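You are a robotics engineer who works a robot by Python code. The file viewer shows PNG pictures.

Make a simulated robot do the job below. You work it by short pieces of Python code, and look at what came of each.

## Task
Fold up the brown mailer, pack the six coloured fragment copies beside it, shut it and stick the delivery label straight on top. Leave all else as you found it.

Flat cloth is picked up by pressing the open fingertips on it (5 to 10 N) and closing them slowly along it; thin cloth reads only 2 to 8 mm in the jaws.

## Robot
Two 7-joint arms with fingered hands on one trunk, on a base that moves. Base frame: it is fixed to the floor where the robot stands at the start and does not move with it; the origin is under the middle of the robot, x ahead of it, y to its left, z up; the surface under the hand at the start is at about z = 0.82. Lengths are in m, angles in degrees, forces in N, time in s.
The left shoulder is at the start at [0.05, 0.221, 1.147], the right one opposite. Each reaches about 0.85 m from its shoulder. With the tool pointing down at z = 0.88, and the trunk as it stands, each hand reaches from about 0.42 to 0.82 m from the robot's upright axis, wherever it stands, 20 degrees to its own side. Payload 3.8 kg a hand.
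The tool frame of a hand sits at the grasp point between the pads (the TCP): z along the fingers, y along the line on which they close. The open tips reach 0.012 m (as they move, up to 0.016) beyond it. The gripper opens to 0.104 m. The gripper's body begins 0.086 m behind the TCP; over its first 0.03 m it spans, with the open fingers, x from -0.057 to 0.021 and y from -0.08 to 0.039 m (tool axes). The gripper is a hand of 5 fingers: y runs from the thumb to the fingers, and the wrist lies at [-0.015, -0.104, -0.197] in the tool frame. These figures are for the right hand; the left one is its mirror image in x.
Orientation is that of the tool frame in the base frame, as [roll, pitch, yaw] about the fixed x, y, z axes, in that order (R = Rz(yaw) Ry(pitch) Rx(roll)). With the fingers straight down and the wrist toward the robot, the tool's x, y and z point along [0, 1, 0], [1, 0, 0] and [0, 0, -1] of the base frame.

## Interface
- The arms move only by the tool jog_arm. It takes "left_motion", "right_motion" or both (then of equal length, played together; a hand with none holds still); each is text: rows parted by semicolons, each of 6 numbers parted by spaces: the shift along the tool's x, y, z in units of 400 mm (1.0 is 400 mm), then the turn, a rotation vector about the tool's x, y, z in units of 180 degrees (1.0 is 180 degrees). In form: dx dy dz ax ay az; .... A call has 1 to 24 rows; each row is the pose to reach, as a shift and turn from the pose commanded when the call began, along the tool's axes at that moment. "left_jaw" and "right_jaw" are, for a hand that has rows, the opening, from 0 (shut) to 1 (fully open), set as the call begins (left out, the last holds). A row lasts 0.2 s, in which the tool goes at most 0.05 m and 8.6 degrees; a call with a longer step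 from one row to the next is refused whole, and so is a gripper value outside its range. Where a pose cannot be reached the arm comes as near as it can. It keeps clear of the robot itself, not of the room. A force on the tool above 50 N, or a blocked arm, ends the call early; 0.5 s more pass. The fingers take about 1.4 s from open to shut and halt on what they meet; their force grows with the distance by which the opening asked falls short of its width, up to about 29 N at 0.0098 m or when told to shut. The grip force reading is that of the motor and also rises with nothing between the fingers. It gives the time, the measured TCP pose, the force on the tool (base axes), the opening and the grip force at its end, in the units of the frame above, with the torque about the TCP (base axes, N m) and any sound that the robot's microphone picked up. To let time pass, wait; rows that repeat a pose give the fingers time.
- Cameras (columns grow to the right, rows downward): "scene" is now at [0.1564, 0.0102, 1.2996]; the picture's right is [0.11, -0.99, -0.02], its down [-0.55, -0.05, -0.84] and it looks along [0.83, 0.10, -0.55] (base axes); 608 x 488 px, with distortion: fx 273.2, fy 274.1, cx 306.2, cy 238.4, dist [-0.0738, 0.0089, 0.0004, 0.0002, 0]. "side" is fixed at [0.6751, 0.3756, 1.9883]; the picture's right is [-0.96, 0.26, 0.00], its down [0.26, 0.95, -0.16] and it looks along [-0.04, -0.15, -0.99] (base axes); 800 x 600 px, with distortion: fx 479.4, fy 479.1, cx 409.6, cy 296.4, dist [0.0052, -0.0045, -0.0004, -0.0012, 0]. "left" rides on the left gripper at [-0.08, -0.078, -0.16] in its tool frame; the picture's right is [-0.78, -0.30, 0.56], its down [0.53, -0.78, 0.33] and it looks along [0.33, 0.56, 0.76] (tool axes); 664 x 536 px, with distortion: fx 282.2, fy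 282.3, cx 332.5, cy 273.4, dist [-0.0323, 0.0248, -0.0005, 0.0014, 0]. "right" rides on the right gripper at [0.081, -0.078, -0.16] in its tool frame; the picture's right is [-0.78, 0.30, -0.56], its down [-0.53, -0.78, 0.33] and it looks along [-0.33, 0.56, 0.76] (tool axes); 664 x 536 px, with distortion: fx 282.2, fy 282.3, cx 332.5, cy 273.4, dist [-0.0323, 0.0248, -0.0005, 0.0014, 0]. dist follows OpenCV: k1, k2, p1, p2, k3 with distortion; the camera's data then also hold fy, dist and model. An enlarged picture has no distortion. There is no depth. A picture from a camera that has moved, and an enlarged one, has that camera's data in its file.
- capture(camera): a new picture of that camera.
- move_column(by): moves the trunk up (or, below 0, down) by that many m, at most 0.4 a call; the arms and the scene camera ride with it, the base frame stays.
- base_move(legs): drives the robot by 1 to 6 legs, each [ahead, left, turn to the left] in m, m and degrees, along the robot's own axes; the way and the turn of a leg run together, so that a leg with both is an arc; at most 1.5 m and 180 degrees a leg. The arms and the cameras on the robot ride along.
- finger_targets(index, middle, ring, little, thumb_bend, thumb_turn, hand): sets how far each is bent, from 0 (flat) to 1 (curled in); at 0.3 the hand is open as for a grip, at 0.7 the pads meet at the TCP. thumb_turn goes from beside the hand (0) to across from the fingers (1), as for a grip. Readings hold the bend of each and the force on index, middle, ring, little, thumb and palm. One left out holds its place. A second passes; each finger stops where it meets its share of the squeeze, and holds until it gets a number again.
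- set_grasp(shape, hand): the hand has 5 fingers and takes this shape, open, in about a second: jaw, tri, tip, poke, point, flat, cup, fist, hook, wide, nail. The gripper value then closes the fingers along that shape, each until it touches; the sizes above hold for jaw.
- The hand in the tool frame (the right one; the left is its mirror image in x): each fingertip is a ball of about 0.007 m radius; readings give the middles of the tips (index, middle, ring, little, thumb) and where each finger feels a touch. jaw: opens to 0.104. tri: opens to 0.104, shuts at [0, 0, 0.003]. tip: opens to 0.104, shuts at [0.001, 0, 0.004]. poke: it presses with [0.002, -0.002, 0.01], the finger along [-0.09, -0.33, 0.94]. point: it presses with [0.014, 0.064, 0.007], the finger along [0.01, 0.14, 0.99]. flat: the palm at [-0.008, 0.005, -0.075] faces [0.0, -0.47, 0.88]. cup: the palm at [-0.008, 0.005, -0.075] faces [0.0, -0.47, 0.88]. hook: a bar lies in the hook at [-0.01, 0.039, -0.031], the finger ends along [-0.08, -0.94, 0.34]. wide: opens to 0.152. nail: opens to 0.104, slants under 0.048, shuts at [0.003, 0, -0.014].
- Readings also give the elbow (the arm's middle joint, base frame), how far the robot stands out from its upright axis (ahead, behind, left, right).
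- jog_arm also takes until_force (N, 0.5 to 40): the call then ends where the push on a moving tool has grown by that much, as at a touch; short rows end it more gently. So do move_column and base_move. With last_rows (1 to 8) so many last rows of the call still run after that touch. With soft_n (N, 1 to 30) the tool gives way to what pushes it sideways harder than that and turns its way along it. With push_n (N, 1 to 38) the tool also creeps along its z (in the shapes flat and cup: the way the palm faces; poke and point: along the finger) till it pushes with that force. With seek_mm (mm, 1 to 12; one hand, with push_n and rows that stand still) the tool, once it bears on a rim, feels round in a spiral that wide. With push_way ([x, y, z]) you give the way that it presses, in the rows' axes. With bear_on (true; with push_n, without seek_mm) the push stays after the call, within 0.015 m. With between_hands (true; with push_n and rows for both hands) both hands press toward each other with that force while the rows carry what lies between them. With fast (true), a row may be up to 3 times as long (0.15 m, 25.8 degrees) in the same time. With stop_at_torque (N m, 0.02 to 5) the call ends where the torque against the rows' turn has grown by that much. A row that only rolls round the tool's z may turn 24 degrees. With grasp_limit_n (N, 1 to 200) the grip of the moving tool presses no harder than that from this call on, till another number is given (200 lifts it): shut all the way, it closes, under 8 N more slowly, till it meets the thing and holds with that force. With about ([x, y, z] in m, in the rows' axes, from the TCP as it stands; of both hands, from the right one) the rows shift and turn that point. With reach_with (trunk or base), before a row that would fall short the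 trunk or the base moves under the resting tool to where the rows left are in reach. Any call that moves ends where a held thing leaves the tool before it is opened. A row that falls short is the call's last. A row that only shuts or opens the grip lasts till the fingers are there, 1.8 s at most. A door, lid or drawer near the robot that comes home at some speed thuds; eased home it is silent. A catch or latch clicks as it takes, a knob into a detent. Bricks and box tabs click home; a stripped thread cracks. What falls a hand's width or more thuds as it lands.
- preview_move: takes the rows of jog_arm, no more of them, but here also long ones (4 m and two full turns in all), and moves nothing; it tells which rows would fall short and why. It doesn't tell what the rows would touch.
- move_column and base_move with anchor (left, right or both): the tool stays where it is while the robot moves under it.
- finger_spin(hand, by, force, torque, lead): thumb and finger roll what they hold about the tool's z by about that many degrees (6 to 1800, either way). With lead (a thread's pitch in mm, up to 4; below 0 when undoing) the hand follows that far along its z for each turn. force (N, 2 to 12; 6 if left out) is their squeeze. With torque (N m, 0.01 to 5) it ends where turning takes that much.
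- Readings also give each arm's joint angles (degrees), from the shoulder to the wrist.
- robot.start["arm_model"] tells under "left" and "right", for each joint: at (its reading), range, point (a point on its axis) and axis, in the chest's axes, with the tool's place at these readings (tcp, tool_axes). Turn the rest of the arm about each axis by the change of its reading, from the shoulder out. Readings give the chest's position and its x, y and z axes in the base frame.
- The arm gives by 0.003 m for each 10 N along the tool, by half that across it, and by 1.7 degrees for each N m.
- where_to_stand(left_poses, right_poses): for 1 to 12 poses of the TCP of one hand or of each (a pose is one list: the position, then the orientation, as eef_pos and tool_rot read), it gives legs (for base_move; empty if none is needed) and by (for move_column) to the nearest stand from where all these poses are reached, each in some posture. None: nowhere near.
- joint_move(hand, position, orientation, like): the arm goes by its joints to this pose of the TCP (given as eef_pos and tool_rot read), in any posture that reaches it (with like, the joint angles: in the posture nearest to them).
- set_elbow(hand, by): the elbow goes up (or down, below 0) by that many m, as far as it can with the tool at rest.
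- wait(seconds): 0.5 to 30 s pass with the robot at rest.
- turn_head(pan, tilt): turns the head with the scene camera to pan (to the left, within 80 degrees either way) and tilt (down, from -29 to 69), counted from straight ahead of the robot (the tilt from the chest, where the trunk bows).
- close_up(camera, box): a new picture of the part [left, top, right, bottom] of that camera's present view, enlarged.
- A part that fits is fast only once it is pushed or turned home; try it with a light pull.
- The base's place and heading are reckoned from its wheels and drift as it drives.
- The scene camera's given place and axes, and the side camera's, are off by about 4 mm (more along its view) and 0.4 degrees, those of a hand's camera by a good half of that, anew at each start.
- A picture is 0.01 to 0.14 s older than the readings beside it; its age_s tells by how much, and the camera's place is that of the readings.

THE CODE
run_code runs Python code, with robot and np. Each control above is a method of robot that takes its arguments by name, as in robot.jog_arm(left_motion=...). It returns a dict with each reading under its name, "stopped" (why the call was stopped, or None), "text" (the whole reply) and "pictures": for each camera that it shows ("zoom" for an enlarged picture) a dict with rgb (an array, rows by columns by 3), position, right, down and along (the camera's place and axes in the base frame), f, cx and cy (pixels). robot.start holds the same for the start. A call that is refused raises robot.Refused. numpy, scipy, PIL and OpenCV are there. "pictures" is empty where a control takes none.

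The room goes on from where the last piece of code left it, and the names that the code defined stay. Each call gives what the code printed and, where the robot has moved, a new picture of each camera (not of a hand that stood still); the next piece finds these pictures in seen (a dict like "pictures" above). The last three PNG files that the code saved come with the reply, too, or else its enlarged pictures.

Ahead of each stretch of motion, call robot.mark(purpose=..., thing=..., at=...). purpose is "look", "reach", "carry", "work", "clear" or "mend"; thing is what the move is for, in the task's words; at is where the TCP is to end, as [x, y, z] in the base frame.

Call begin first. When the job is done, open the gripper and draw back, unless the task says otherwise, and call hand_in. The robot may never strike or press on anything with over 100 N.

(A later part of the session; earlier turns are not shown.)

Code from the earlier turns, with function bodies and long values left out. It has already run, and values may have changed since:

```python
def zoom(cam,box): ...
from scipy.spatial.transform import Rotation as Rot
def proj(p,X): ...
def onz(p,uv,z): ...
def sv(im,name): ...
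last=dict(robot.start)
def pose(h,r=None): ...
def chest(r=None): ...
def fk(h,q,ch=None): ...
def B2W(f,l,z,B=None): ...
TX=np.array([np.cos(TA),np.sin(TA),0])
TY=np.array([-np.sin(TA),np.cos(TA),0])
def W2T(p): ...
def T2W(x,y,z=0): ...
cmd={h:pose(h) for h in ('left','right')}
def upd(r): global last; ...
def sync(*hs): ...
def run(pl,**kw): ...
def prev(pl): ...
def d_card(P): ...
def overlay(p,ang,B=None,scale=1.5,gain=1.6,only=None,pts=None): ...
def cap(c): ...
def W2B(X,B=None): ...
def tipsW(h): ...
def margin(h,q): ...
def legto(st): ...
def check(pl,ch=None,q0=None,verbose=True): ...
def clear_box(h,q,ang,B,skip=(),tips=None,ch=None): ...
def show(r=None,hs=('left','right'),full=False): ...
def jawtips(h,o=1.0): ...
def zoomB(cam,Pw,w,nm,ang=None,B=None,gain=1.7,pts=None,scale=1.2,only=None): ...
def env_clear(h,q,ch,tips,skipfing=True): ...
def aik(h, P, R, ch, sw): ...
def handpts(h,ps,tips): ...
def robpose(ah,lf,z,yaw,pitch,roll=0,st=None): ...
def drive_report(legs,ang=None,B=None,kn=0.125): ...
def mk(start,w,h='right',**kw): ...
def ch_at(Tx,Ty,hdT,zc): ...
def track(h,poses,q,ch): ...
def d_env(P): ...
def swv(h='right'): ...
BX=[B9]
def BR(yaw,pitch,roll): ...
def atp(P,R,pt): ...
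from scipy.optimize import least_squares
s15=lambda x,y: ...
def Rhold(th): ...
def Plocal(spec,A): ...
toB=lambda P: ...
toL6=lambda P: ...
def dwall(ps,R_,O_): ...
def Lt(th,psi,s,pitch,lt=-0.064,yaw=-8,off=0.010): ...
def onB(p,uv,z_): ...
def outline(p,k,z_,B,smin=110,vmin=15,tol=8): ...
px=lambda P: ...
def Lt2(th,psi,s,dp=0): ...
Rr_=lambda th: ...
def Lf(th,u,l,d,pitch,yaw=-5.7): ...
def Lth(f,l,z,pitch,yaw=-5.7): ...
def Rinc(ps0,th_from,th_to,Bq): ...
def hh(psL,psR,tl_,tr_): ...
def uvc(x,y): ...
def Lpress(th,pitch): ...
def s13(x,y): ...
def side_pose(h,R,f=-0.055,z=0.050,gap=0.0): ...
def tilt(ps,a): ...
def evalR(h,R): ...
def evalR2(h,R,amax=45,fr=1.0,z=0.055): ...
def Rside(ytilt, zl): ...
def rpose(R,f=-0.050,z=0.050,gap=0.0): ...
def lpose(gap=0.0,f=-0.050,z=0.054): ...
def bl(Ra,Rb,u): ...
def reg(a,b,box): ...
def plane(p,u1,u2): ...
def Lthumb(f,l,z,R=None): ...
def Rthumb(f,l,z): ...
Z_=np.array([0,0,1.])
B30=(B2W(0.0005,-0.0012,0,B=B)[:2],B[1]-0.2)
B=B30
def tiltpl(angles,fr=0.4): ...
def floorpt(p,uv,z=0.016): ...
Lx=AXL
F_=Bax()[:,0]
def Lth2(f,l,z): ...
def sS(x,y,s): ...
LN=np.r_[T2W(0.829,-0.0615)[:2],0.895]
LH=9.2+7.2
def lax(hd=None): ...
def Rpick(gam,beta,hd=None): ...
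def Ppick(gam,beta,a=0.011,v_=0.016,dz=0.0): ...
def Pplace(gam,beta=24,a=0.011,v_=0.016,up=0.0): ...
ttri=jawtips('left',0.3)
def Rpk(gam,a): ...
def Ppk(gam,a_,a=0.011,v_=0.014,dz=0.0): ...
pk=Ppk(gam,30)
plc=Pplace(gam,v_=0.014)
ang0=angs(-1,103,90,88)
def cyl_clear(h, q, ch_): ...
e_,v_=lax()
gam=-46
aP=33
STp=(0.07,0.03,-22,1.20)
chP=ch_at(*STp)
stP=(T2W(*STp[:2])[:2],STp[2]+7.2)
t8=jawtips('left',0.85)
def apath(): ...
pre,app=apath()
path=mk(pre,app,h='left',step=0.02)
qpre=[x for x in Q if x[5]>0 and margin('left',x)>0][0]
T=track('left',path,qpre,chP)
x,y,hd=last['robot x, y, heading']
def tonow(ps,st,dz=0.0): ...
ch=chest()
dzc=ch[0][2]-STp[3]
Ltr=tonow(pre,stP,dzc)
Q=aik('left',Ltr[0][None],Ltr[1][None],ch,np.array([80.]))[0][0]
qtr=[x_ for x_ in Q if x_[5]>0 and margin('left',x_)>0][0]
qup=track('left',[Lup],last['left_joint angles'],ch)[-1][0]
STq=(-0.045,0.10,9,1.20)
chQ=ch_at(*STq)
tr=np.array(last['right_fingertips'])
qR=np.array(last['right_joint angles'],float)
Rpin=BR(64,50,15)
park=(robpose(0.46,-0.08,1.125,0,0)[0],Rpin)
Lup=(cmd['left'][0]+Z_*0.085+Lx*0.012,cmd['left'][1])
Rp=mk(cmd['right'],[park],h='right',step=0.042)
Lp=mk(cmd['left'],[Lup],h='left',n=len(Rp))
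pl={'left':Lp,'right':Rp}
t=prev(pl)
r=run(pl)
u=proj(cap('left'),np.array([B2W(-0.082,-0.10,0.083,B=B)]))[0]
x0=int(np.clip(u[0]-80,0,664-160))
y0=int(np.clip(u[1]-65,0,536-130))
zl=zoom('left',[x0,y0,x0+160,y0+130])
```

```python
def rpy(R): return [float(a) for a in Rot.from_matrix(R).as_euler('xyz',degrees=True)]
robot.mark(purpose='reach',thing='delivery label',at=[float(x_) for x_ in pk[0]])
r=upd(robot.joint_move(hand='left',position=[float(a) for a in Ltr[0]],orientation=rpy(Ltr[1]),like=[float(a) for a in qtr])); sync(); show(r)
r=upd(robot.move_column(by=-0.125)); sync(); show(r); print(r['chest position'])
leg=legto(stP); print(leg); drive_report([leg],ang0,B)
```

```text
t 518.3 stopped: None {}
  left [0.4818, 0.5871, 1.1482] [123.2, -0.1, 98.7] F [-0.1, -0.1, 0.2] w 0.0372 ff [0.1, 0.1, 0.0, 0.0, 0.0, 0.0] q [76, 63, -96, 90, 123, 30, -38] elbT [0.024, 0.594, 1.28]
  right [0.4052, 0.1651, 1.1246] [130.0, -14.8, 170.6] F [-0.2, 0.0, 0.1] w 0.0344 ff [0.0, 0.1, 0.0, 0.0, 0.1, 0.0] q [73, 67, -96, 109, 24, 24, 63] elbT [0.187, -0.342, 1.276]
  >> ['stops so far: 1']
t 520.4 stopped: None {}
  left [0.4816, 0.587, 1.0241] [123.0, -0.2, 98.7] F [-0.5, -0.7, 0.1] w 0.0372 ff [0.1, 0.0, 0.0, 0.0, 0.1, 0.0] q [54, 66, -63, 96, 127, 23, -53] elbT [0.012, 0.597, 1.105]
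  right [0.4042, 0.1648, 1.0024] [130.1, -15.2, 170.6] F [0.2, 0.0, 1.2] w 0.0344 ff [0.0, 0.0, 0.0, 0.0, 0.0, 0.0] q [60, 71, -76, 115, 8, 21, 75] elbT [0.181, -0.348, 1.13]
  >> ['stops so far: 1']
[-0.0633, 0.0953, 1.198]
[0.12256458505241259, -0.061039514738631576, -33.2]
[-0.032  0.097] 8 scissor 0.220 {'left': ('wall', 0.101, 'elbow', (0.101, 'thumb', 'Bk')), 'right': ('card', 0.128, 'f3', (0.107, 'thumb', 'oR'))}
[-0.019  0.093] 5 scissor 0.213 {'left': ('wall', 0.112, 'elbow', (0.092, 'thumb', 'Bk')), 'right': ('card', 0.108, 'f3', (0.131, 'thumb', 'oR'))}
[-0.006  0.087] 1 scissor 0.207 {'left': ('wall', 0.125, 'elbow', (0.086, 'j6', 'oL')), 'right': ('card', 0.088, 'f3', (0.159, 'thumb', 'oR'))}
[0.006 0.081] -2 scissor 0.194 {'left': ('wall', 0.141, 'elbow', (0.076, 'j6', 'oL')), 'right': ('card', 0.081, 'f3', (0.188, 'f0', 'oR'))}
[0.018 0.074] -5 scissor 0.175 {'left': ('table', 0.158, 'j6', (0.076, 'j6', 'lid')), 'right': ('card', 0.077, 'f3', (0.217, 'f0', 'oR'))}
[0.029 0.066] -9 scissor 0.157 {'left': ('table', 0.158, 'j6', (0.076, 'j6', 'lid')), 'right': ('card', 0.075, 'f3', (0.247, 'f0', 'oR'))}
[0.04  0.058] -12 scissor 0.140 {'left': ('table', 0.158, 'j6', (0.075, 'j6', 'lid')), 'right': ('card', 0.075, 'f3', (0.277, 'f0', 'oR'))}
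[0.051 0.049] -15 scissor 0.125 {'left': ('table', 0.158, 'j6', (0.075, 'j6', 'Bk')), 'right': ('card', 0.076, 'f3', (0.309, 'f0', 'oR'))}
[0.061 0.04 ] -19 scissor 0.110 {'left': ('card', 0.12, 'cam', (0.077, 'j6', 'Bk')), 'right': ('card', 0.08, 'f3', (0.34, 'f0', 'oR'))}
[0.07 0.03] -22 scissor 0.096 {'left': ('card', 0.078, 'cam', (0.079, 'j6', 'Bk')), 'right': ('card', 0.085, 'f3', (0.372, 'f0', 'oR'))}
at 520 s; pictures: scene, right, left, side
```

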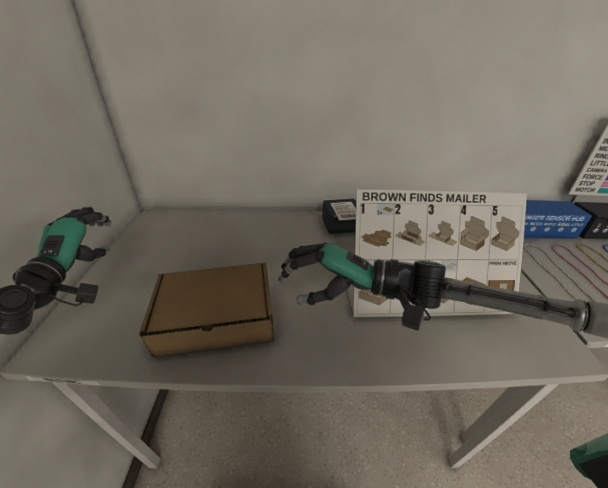

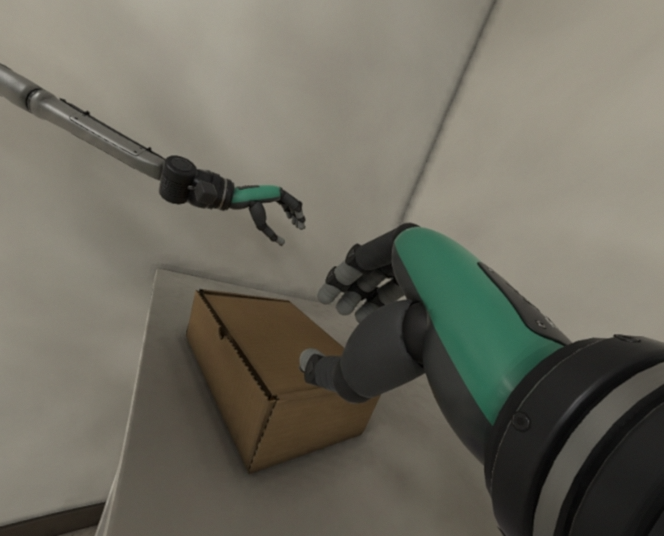

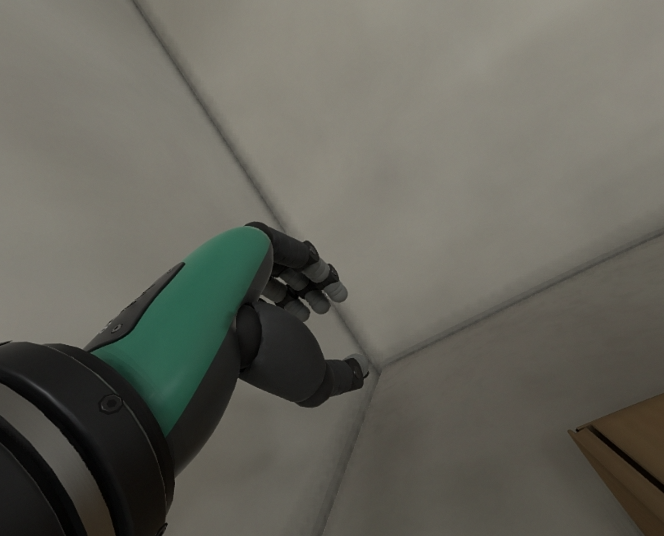

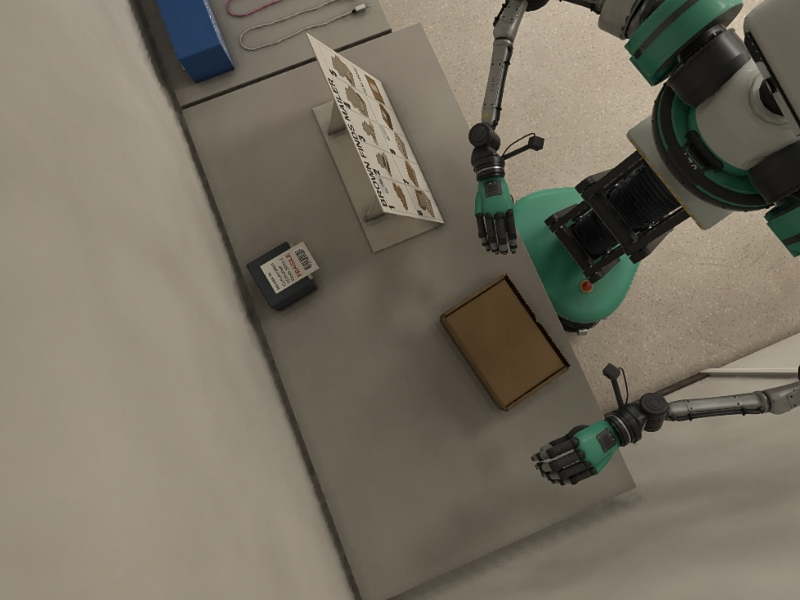

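```python
r=upd(robot.base_move(legs=[leg])); sync(); show(r); x,y,hd=last['robot x, y, heading']; print(np.round(W2T(np.array([x,y,0])),3),hd-7.2,swv('left'))
r=upd(robot.set_grasp(shape='tri',hand='left')); print(r['left_fingertips'],r['left_width'],r['left_bend'])
pl_=cap('left'); u=proj(pl_,np.array([LN+e_*0.04]))[0]; print(u)
x0=int(np.clip(u[0]-130,0,664-260)); y0=int(np.clip(u[1]-105,0,536-210))
zl=zoom('left',[x0,y0,x0+260,y0+210]); sv(overlay(zl,None,scale=1.5,gain=2.0,pts=np.array([LN+v_*0.038,LN-v_*0.038,LN+v_*0.038+e_*0.114,LN-v_*0.038+e_*0.114])),'a.png')
zs=zoom('side',[230,200,430,360]); sv(overlay(zs,None,scale=1.3,gain=1.6),'b.png')
```

```text
t 523.1 stopped: None {}
  left [0.7832, 0.1413, 1.0222] [123.1, 0.0, 64.5] F [-0.7, 0.0, -0.7] w 0.0372 ff [0.0, 0.0, 0.0, 0.0, 0.0, 0.0] q [54, 66, -63, 96, 127, 23, -53] elbT [0.393, 0.407, 1.108]
  right [0.4833, -0.1669, 1.0008] [130.2, -15.1, 136.6] F [1.0, -0.3, 0.2] w 0.0344 ff [0.0, 0.0, 0.0, 0.0, 0.0, 0.1] q [60, 71, -76, 114, 8, 21, 75] elbT [0.002, -0.473, 1.128]
  >> ['stops so far: 1']
[0.065 0.026 0.   ] -23.2 95
[[-0.0094, 0.0592, 0.0037], [0.0088, 0.0582, 0.0039], [0.025, -0.0076, -0.0506], [0.0372, -0.0091, -0.0576], [0.0, -0.0587, 0.002]] 0.0968 [0.3, 0.3, 0.92, 0.94, 0.34, 0.98]
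[473.8231385  377.13985329]
at 525 s; pictures: scene, right, left, side, a.png, b.png
```

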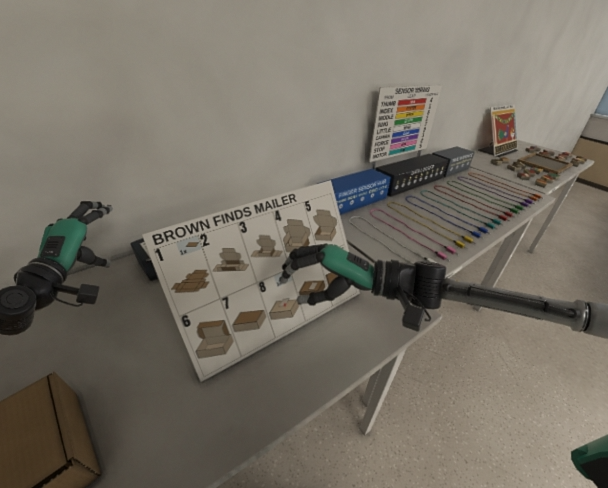

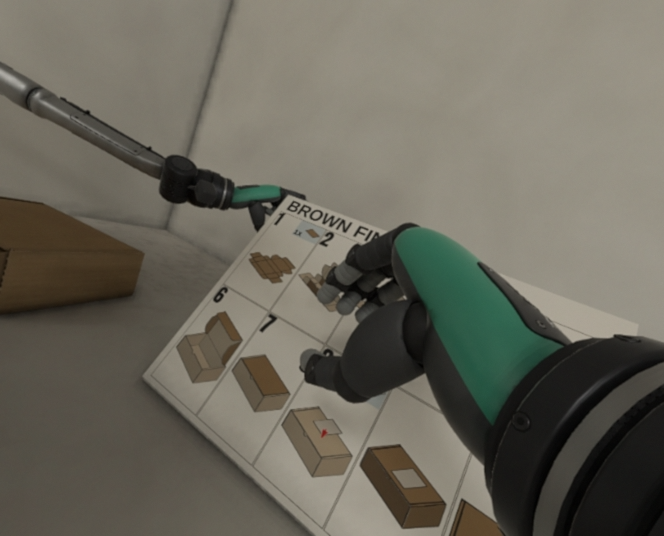

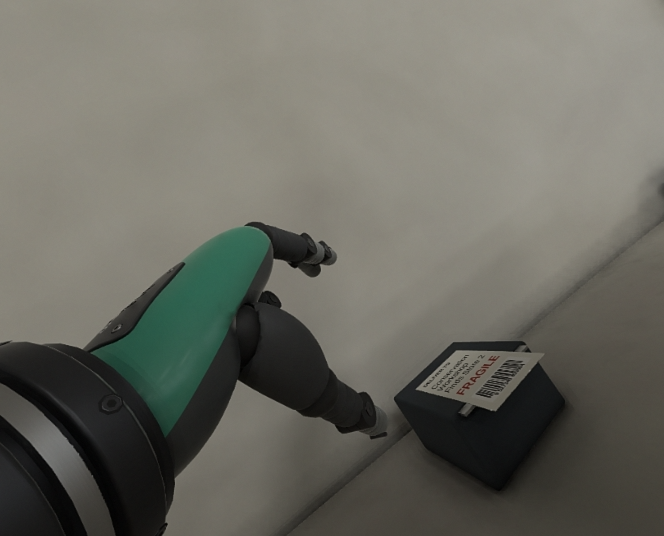

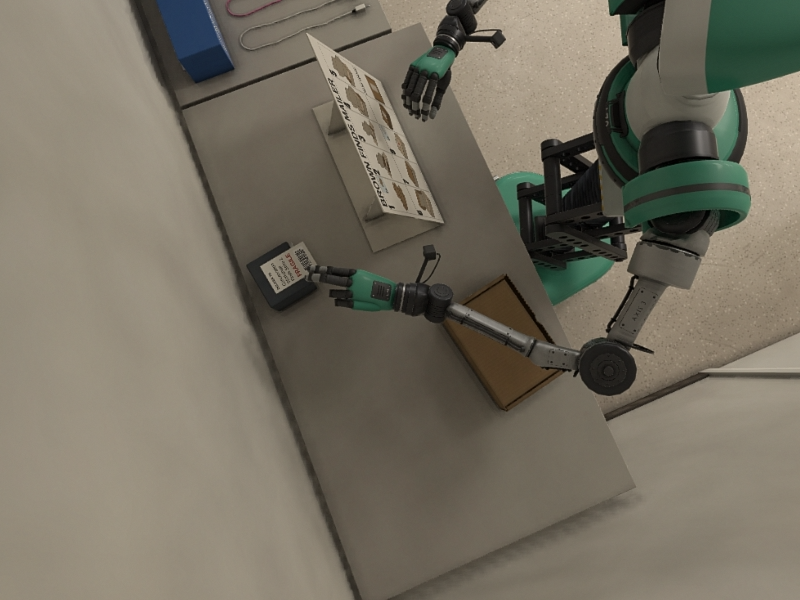

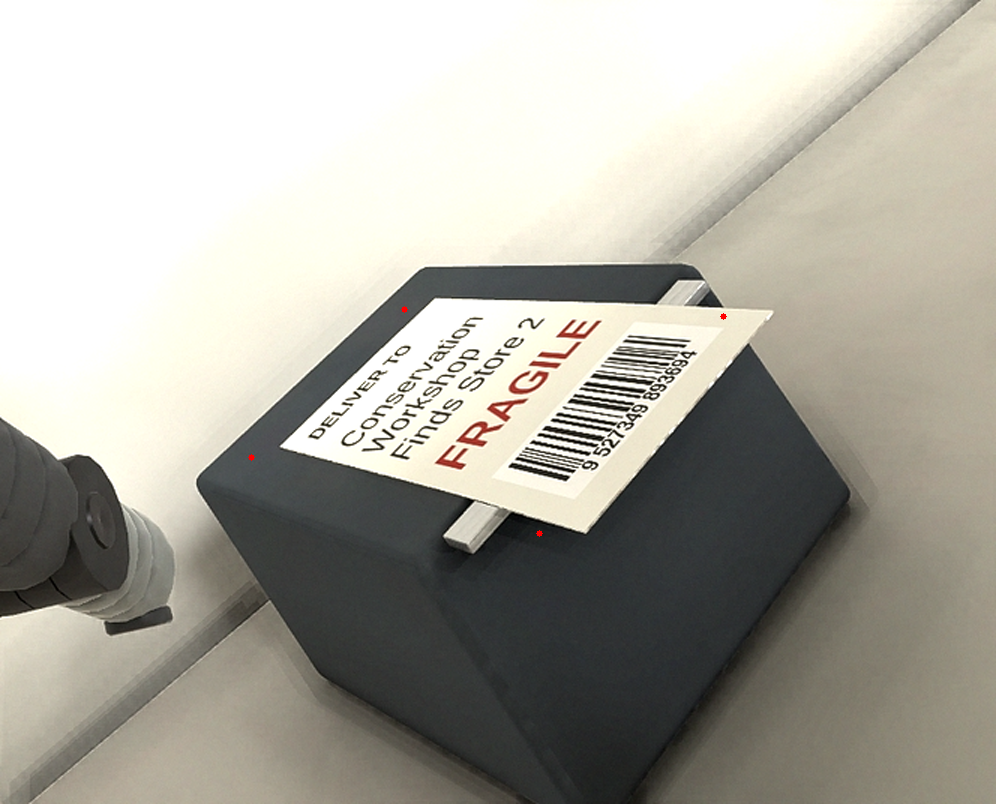

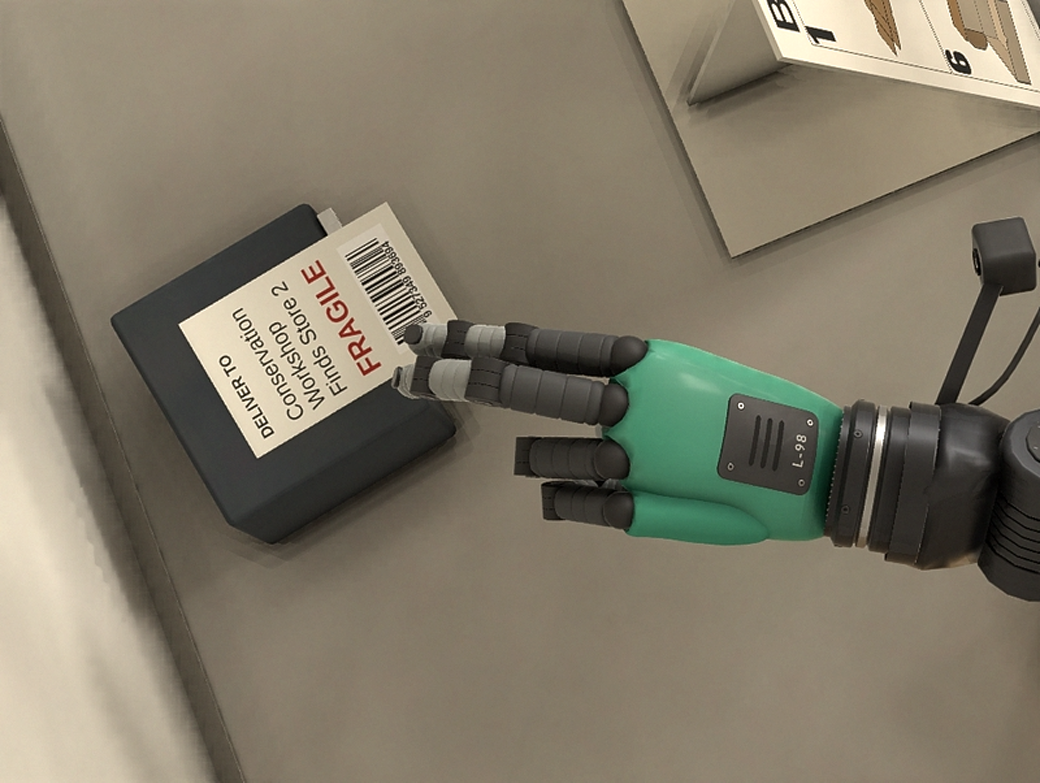

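```python
LW,LL=0.0762,0.1143
def labpts(N,hd_): 
    e,v=lax(hd_); return np.array([N+v*LW/2+e*LL,N-v*LW/2+e*LL,N-v*LW/2,N+v*LW/2])   # farL farR nearR nearL
uv=np.array([s15(280,447),s15(435,298),s15(774,310),s15(586,531)])
s=least_squares(lambda x_:(proj(zl,labpts(x_[:3],x_[3]))-uv).ravel(),np.r_[LN,LH]); print(np.round(W2T(s.x[:3]),4),s.x[3]-7.2,np.round(s.fun,1))
s2=least_squares(lambda x_:(proj(zl,labpts(np.r_[x_[:2],0.8955],x_[2]))-uv).ravel(),np.r_[LN[:2],LH]); print(np.round(W2T(np.r_[s2.x[:2],0]),4),s2.x[2]-7.2,np.round(s2.fun,1))
# dispenser bottom corner (on the table) and right-camera view of card corner / box
print('disp bottom R',np.round(W2T(onz(zl,np.array([s15(849,503)]),0.82)[0]),4))
pr2=cap('right'); print('card bottom-left',np.round(W2T(onz(pr2,np.array([[142.,377.]]),0.824)[0]),4),'box rear right',np.round(W2T(onz(pr2,np.array([[135.,293.]]),0.82)[0]),4),np.round(W2T(B2W(0.086,-0.13,0,B=B)),4))
# hand in side camera
tw=tipsW('left'); print('side: index tip seen',np.round(W2T(onz(zs,np.array([sS(414,337,1.3)]),tw[0][2])[0]),4),'told',np.round(W2T(tw[0]),4))
print('side: label nearR',np.round(W2T(onz(zs,np.array([sS(387,202,1.3)]),0.8955)[0]),4),'left cam',np.round(W2T(labpts(s.x[:3],s.x[3])[2]),4))
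```

```text
[ 0.8202 -0.0669  0.8947] 8.071824454488752 [ 0.1  1.2  1.   0.9  0.3 -1.3 -0.9 -0.2]
[ 0.819  -0.0662  0.    ] 8.035246865930556 [-0.7  1.1  0.7  0.4  0.9 -1.9 -1.1  0.1]
disp bottom R [ 0.862  -0.1175  0.82  ]
card bottom-left [ 0.4959 -0.0275  0.824 ] box rear right [0.6152 0.1946 0.82  ] [0.603  0.1825 0.82  ]
side: index tip seen [0.8229 0.0275 1.0696] told [0.8195 0.0147 1.0696]
side: label nearR [ 0.8316 -0.0891  0.8955] left cam [ 0.8256 -0.1046  0.8947]
at 527 s; pictures: none, as the robot has not moved
```

```python
LN=s.x[:3].copy(); LN[2]=0.895; LH=float(s.x[3]); e_,v_=lax()
Qz=Rot.from_euler('z',-1.1,degrees=True).as_matrix(); LNold=np.r_[T2W(0.829,-0.0615)[:2],0.895]
B31=((LN+Qz@(np.r_[B30[0],0.895]-LNold))[:2],B30[1]-1.1); BX[0]=B31; B=B31; print(np.round(W2T(B2W(0.086,-0.13,0,B=B)),3))
OFFW=0.005*TX+0.014*TY
ttri=np.array(last['left_fingertips']); ch=chest(); q0=np.array(last['left_joint angles'],float)
gam=-46; aP=32
pk=atp(LN+e_*0.0125+v_*0.014,Rpk(gam,aP),np.array([0,0,0.003])); R=pk[1]
app=[(pk[0]-0.013*e_+0.050*v_+Z_*0.075,R),(pk[0]-0.010*e_+0.017*v_+Z_*0.030,R),pk]
path=mk(cmd['left'],app,h='left',step=0.026)
t7=ttri.copy(); t7[[0,1,4],1]*=0.82
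T=track('left',path,q0,ch)
for t,ps in zip(T,path):
    P,rr,nm=handpts('left',ps,t7); d=d_env(P+OFFW)-rr; dc=d_card(P+OFFW)-rr; th_=ps[0]+ps[1]@t7[4]-LN
    print(np.round(W2T(ps[0]),3),cyl_clear('left',t[0],ch),'card',round(dc.min(),3),'env',round(d.min(),3),nm[d.argmin()],'tab',round((P[:,2]-rr-0.82).min(),3),'thumb a,v,z',np.round([th_@e_*1000,th_@v_*1000,th_[2]*1000]),t[0].round().astype(int).tolist())
print(prev({'left':path})[:60])
```

```text
[0.599 0.181 0.82 ]
[0.797 0.034 1.014] (76, 97, 160) card 0.075 env 0.075 cam tab 0.145 thumb a,v,z [-27. 120.  78.] [53, 64, -62, 94, 122, 22, -49]
[0.802 0.019 0.997] (61, 82, 141) card 0.064 env 0.064 cam tab 0.128 thumb a,v,z [-23. 105.  61.] [51, 59, -61, 89, 112, 20, -43]
[0.807 0.005 0.98 ] (53, 67, 124) card 0.056 env 0.05 thumb tab 0.11 thumb a,v,z [-20.  90.  43.] [50, 55, -60, 84, 101, 19, -33]
[ 0.81  -0.009  0.962] (47, 53, 107) card 0.047 env 0.028 thumb tab 0.093 thumb a,v,z [-18.  76.  26.] [50, 52, -61, 80, 93, 20, -27]
[ 0.813 -0.023  0.944] (45, 40, 89) card 0.037 env 0.01 thumb tab 0.074 thumb a,v,z [-18.  62.   7.] [51, 48, -63, 76, 89, 21, -24]
[ 0.817 -0.035  0.925] (46, 30, 72) card 0.034 env 0.008 thumb tab 0.055 thumb a,v,z [-16.  49. -12.] [52, 44, -65, 70, 85, 23, -21]
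[ 0.824 -0.045  0.906] (55, 22, 55) card 0.04 env 0.022 thumb tab 0.036 thumb a,v,z [-10.  38. -31.] [53, 40, -68, 64, 80, 25, -15]
[ 0.829 -0.05   0.897] (61, 19, 47) card 0.046 env 0.017 f2 tab 0.027 thumb a,v,z [ -6.  33. -40.] [55, 38, -70, 59, 78, 27, -11]
every row is in reach
left fingertips at the last pose, as n
at 529 s; pictures: scene, side
```

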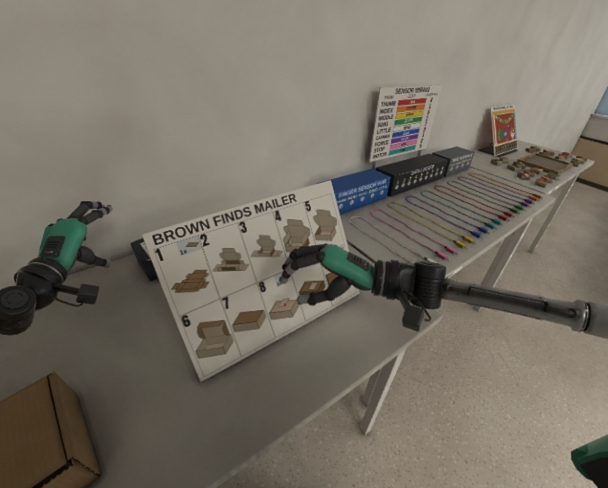

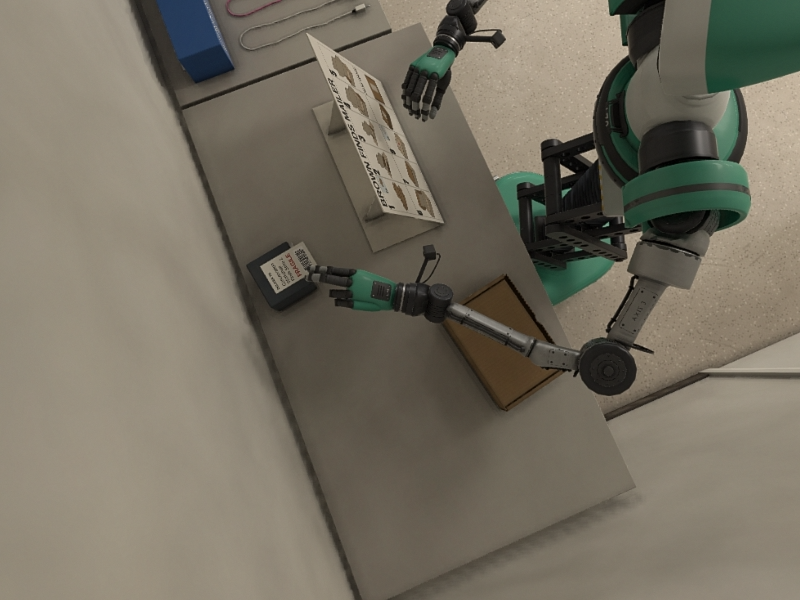

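```python
robot.mark(purpose='reach',thing='delivery label',at=[float(x_) for x_ in pk[0]])
r=run({'left':path},left_jaw=0.75); show(r)
def Lco(P): d=np.atleast_2d(P)-LN; return np.round(np.stack([d@e_,d@v_,d[:,2]],1)*1000,1)
print(Lco(tipsW('left')),Lco(pose('left')[0]+pose('left')[1]@np.array([0,0,0.003])))
zl=zoom('left',[270,210,500,440]); sv(overlay(zl,None,scale=1.5,gain=2.0,pts=labpts(LN,LH)),'a.png')
zs=zoom('side',[250,210,520,400]); sv(overlay(zs,None,scale=1.3,gain=1.6),'b.png')
```

```text
t 530.9 stopped: None {}
  left [0.8287, 0.0547, 0.8974] [122.0, -0.1, 59.2] F [-0.1, -0.4, 0.9] w 0.0773 ff [0.0, 0.0, 0.0, 0.0, 0.0, 0.1] q [54, 38, -69, 59, 77, 26, -11] elbT [0.423, 0.288, 1.04]
  right [0.4834, -0.1672, 1.0005] [130.3, -15.0, 136.5] F [0.1, -0.4, 0.0] w 0.0344 ff [0.0, 0.0, 0.0, 0.1, 0.0, 0.1] q [60, 71, -76, 114, 8, 21, 75] elbT [0.002, -0.473, 1.128]
  >> ['stops so far: 1']
[[ 23.5 -10.5  39.4]
 [ 36.4   2.3  39.4]
 [ -5.4  68.7  25.3]
 [ -1.4  83.2  28.4]
 [ -5.   31.9 -39.1]] [[12.9 14.1  0.8]]
at 531 s; pictures: scene, left, side, a.png, b.png
```

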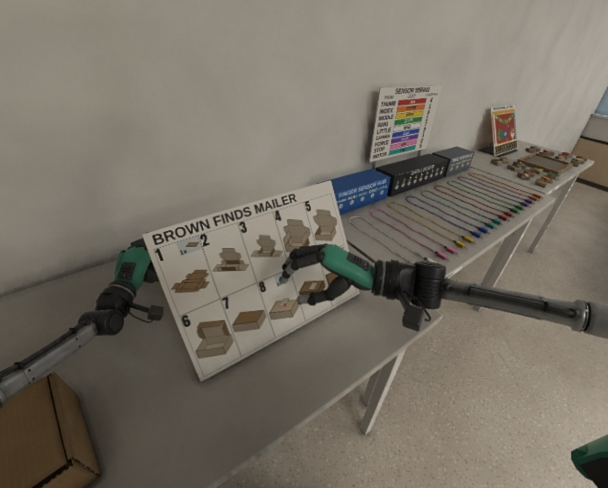

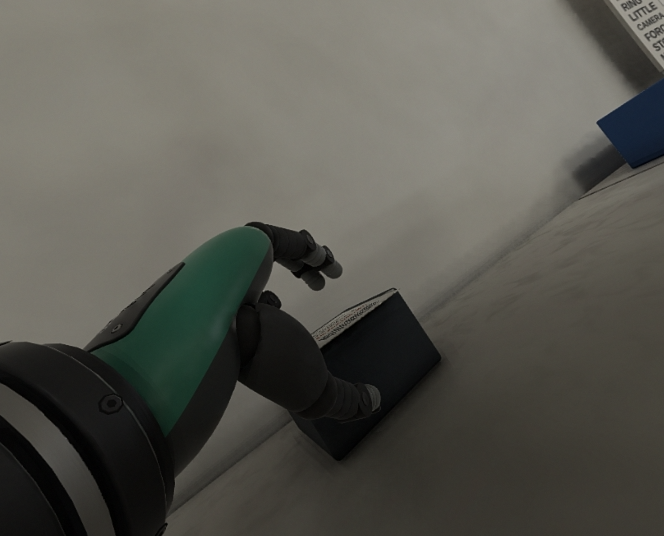

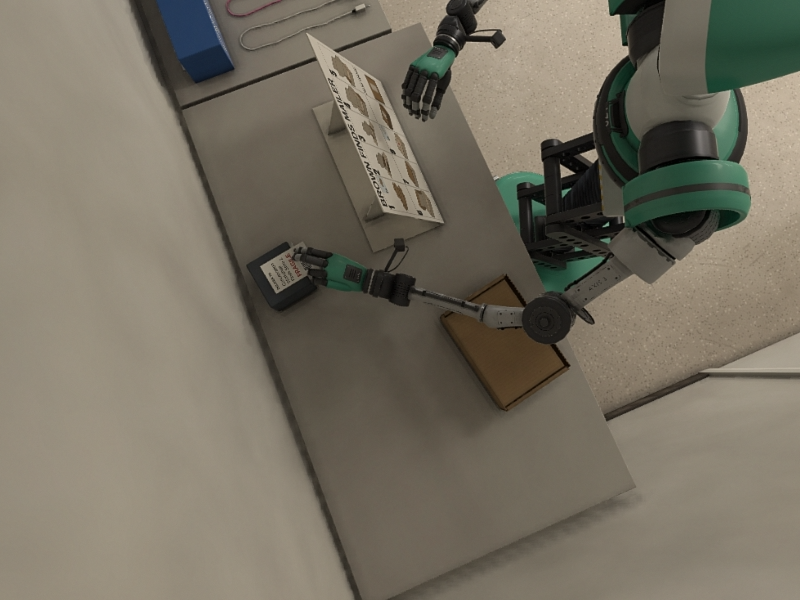

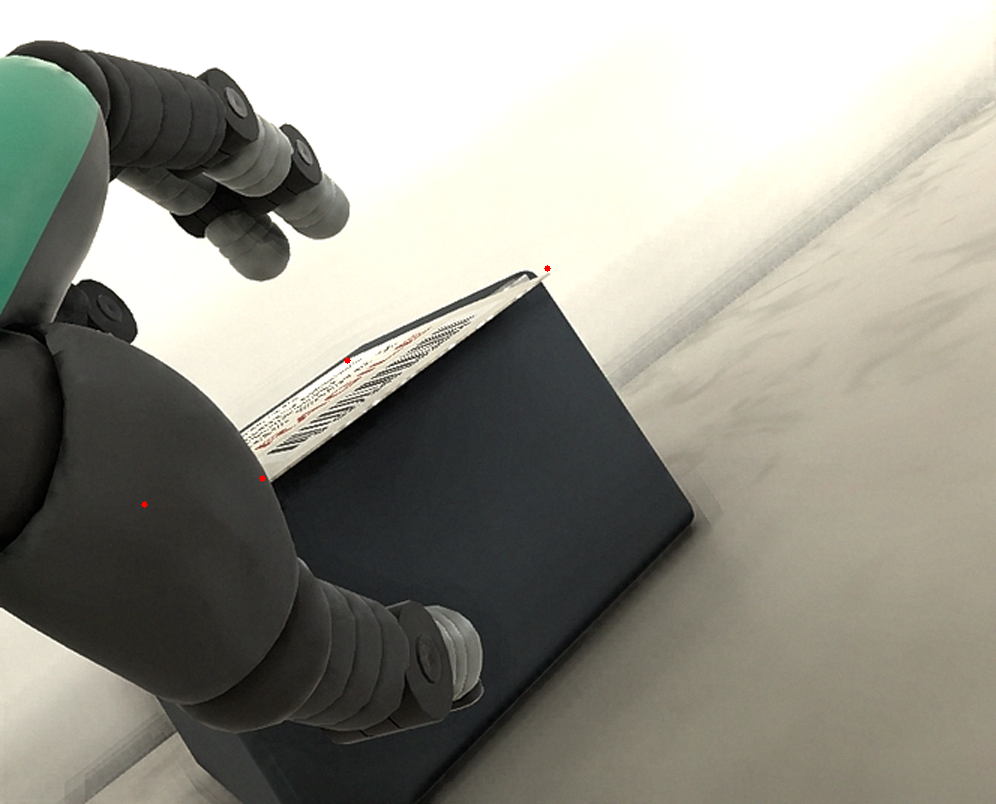

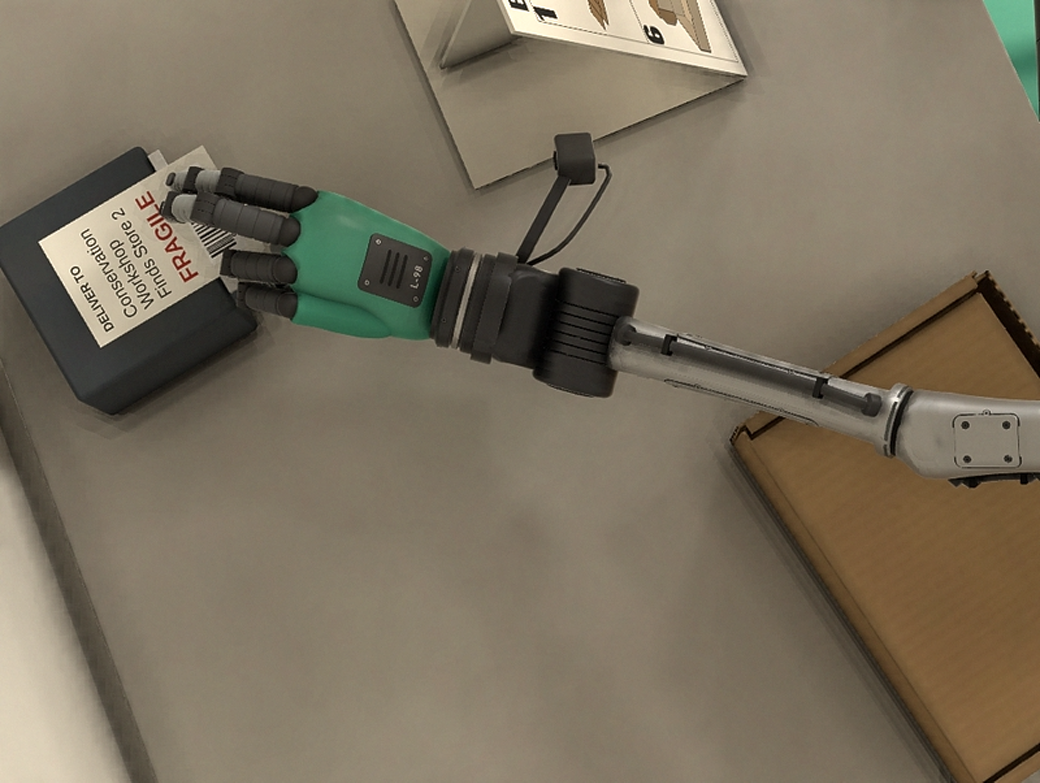

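```python
robot.mark(purpose='reach',thing='delivery label (pinch)',at=[float(x_) for x_ in pk[0]])
r=run({'left':[cmd['left']]},left_jaw=0.0,grasp_limit_n=8); show(r)
p,R=pose('left'); print(Lco(tipsW('left')),r['left_fingertips'],r['left_grasp_force'],r['left_wrist_torque'])
for i,t_ in enumerate(r.get('left_touch') or []):
    if t_ is not None: print('touch',i,Lco(p+R@np.array(t_)),t_)
zl=zoom('left',[270,210,500,440]); sv(overlay(zl,None,scale=1.5,gain=2.0,pts=labpts(LN,LH)),'a.png')
zs=zoom('side',[240,220,380,320]); sv(overlay(zs,None,scale=1.3,gain=1.6),'b.png')
```

```text
t 534.3 stopped: None {}
  left [0.8294, 0.0538, 0.8988] [121.8, 0.0, 59.2] F [0.0, 0.2, 2.2] w 0.0 ff [4.5, 2.3, 0.0, 0.0, 3.2, 0.0] q [54, 38, -69, 60, 77, 26, -12] elbT [0.422, 0.287, 1.041]
  right [0.483, -0.1673, 1.0005] [130.3, -15.0, 136.5] F [-0.4, 0.2, -0.1] w 0.0344 ff [0.1, 0.0, 0.0, 0.0, 0.0, 0.0] q [60, 71, -76, 114, 8, 21, 75] elbT [0.002, -0.473, 1.128]
  >> ['stops so far: 1']
[[10.2  4.4  4.3]
 [22.1 15.4  7.7]
 [-6.3 68.5 28.4]
 [-1.7 81.  29.3]
 [10.3 15.3 -4.8]] [[-0.0082, 0.0039, 0.0053], [0.0079, 0.007, 0.0038], [0.0244, -0.006, -0.0563], [0.0363, -0.0083, -0.0617], [-0.0006, -0.008, 0.0035]] 7.4 [-0.01, -0.06, 0.0]
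touch 0 [[8.7 3.9 0.6]] [-0.0096, 0.0004, 0.0067]
touch 1 [[23.1 17.7  1.7]] [0.0103, 0.0014, 0.0062]
touch 4 [[ 8.2 15.5  0.2]] [-0.002, -0.0045, -0.0005]
at 534 s; pictures: scene, left, side, a.png, b.png
```

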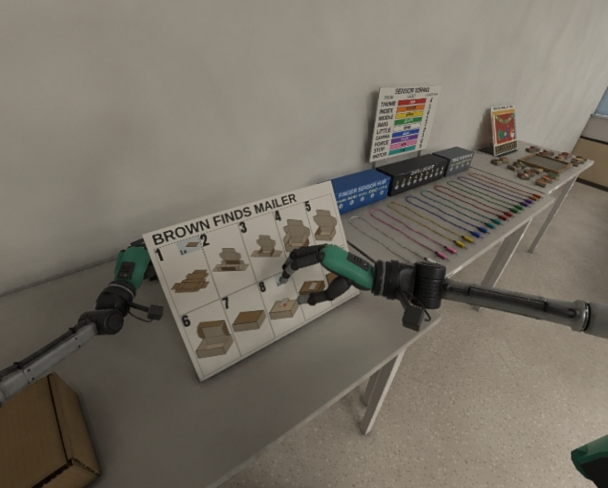

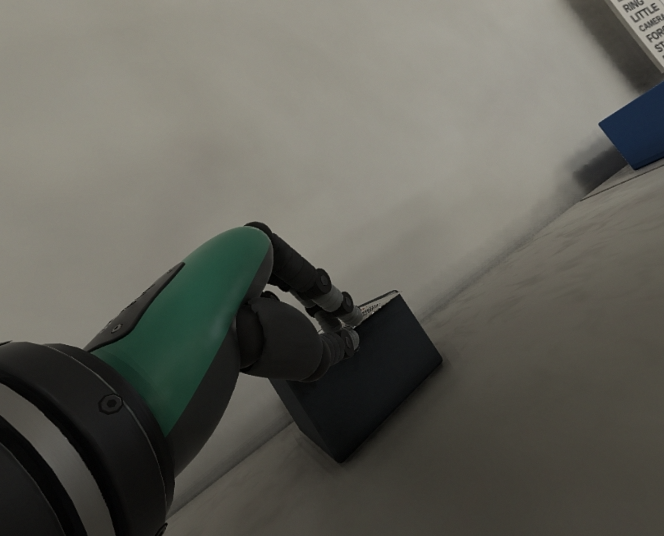

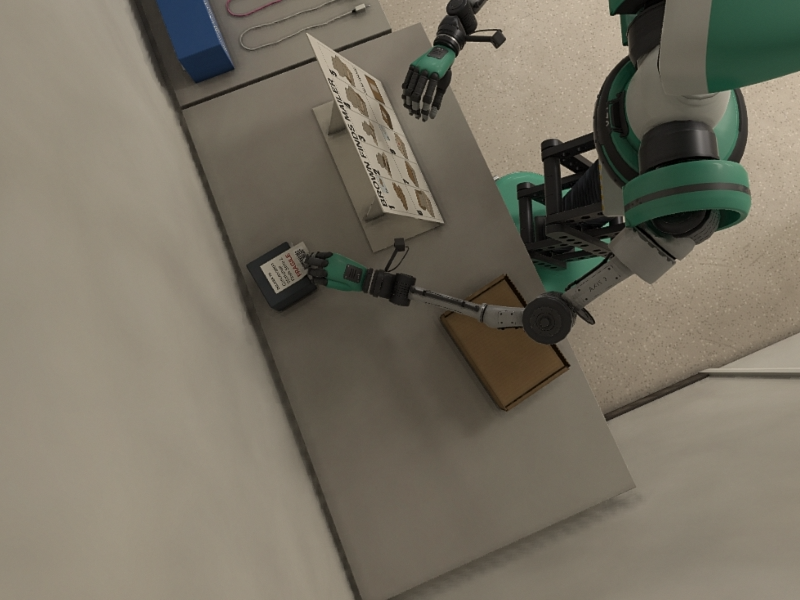

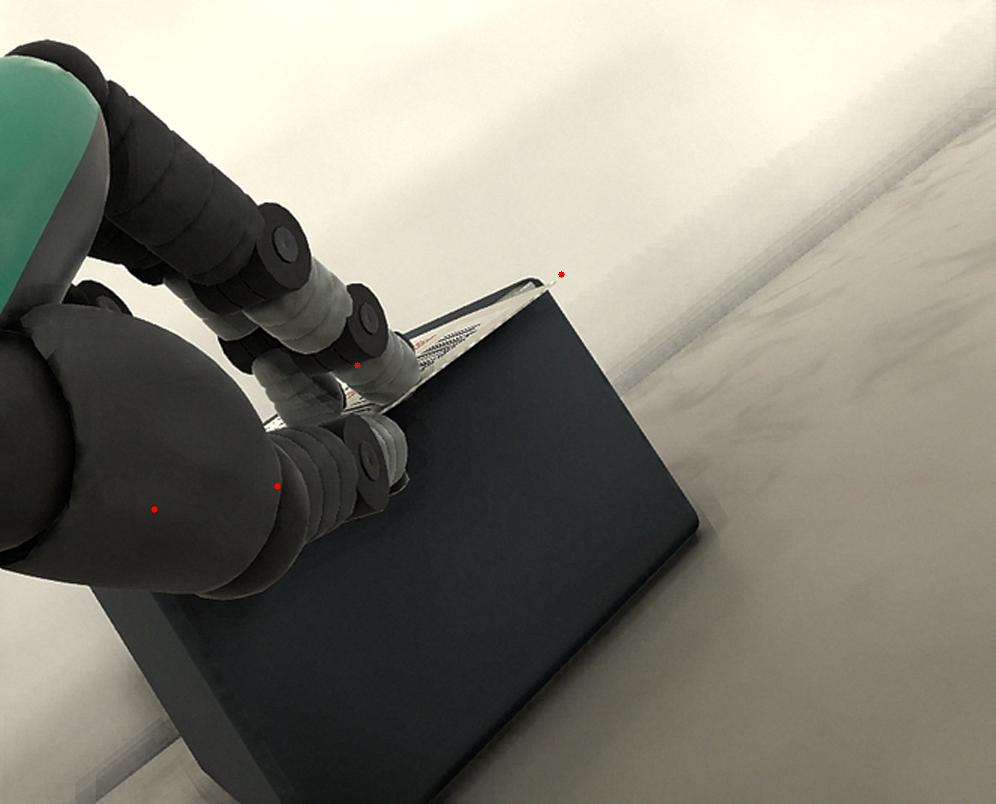

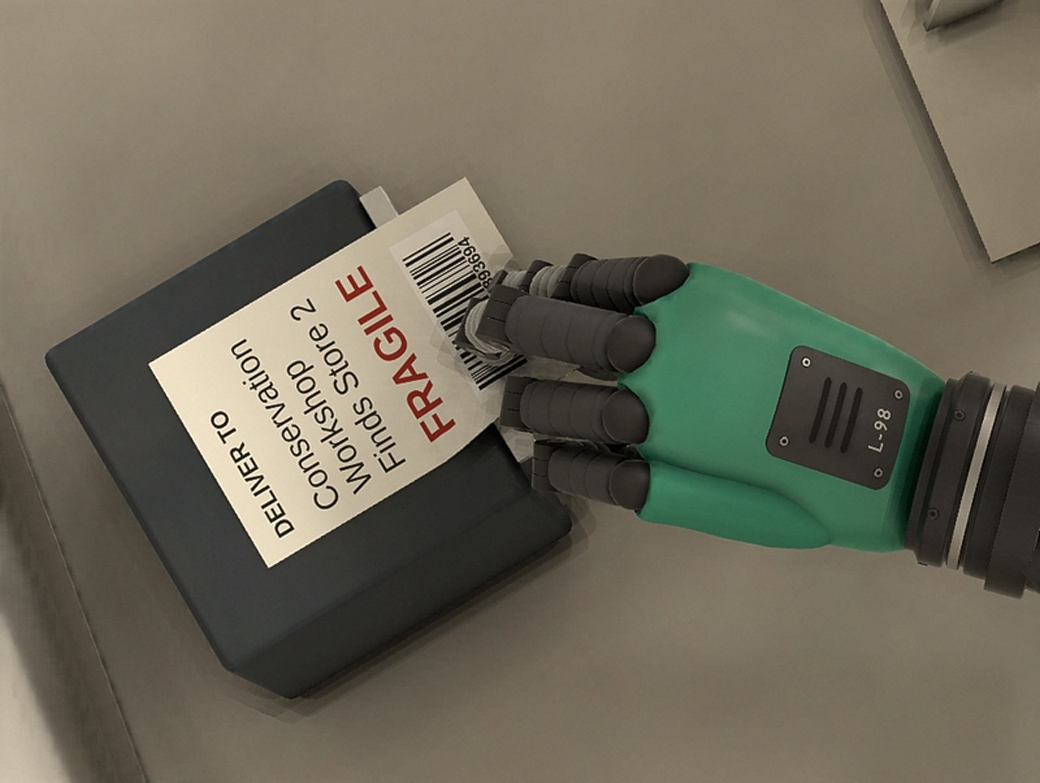

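```python
sync('left'); c0=cmd['left']; PK0=c0
def peel(L,phi=52): return (PK0[0]+e_*L*(1-np.cos(np.radians(phi)))+Z_*L*np.sin(np.radians(phi)),PK0[1])
Lp=[peel(L) for L in (0.008,0.02,0.035,0.05,0.062)]
for ps in (peel(0.06),peel(0.12),peel(0.14)):
    P,rr,nm=handpts('left',ps,np.array(last['left_fingertips'])); print(round((d_card(P+OFFW)-rr).min(),3))
t=prev({'left':Lp+[peel(0.1),peel(0.135)]}); assert t.startswith('every row'),t
robot.mark(purpose='work',thing='delivery label (peel it off the dispenser)',at=[float(x_) for x_ in peel(0.125)[0]])
r=run({'left':Lp},until_force=7); show(r)
p,R=pose('left'); print(r['left_fingertips'])
for i,t_ in enumerate(r.get('left_touch') or []):
    if t_ is not None: print('touch',i,Lco(p+R@np.array(t_)),t_)
zl=zoom('left',[250,240,500,470]); sv(overlay(zl,None,scale=1.5,gain=2.0,pts=labpts(LN,LH)),'a.png')
zs=zoom('side',[240,220,380,320]); sv(overlay(zs,None,scale=1.3,gain=1.6),'b.png')
```

```text
0.044
0.042
0.042
t 537.0 stopped: None {}
  left [0.8538, 0.0605, 0.9454] [121.9, -0.1, 59.2] F [0.4, 0.4, -0.1] w 0.0 ff [3.5, 1.8, 0.1, 0.0, 5.5, 0.0] q [60, 40, -69, 60, 78, 21, -10] elbT [0.44, 0.29, 1.065]
  right [0.4835, -0.1674, 1.0006] [130.3, -15.0, 136.5] F [0.0, -0.2, 0.0] w 0.0344 ff [0.1, 0.1, 0.0, 0.1, 0.0, 0.0] q [59, 71, -76, 114, 8, 21, 75] elbT [0.002, -0.473, 1.128]
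  >> ['stops so far: 1']
[[-0.0077, 0.0006, 0.0031], [0.0077, 0.0053, 0.0024], [0.0251, -0.005, -0.0641], [0.0369, -0.0057, -0.0708], [0.0005, -0.0079, 0.0013]]
touch 0 [[31.8 12.5 46.6]] [-0.0053, -0.0041, 0.0005]
touch 1 [[45.  17.8 47.6]] [0.0079, -0.0005, 0.0045]
touch 4 [[35.  14.5 47.1]] [-0.0016, -0.0033, 0.0009]
at 537 s; pictures: scene, left, side, a.png, b.png
```

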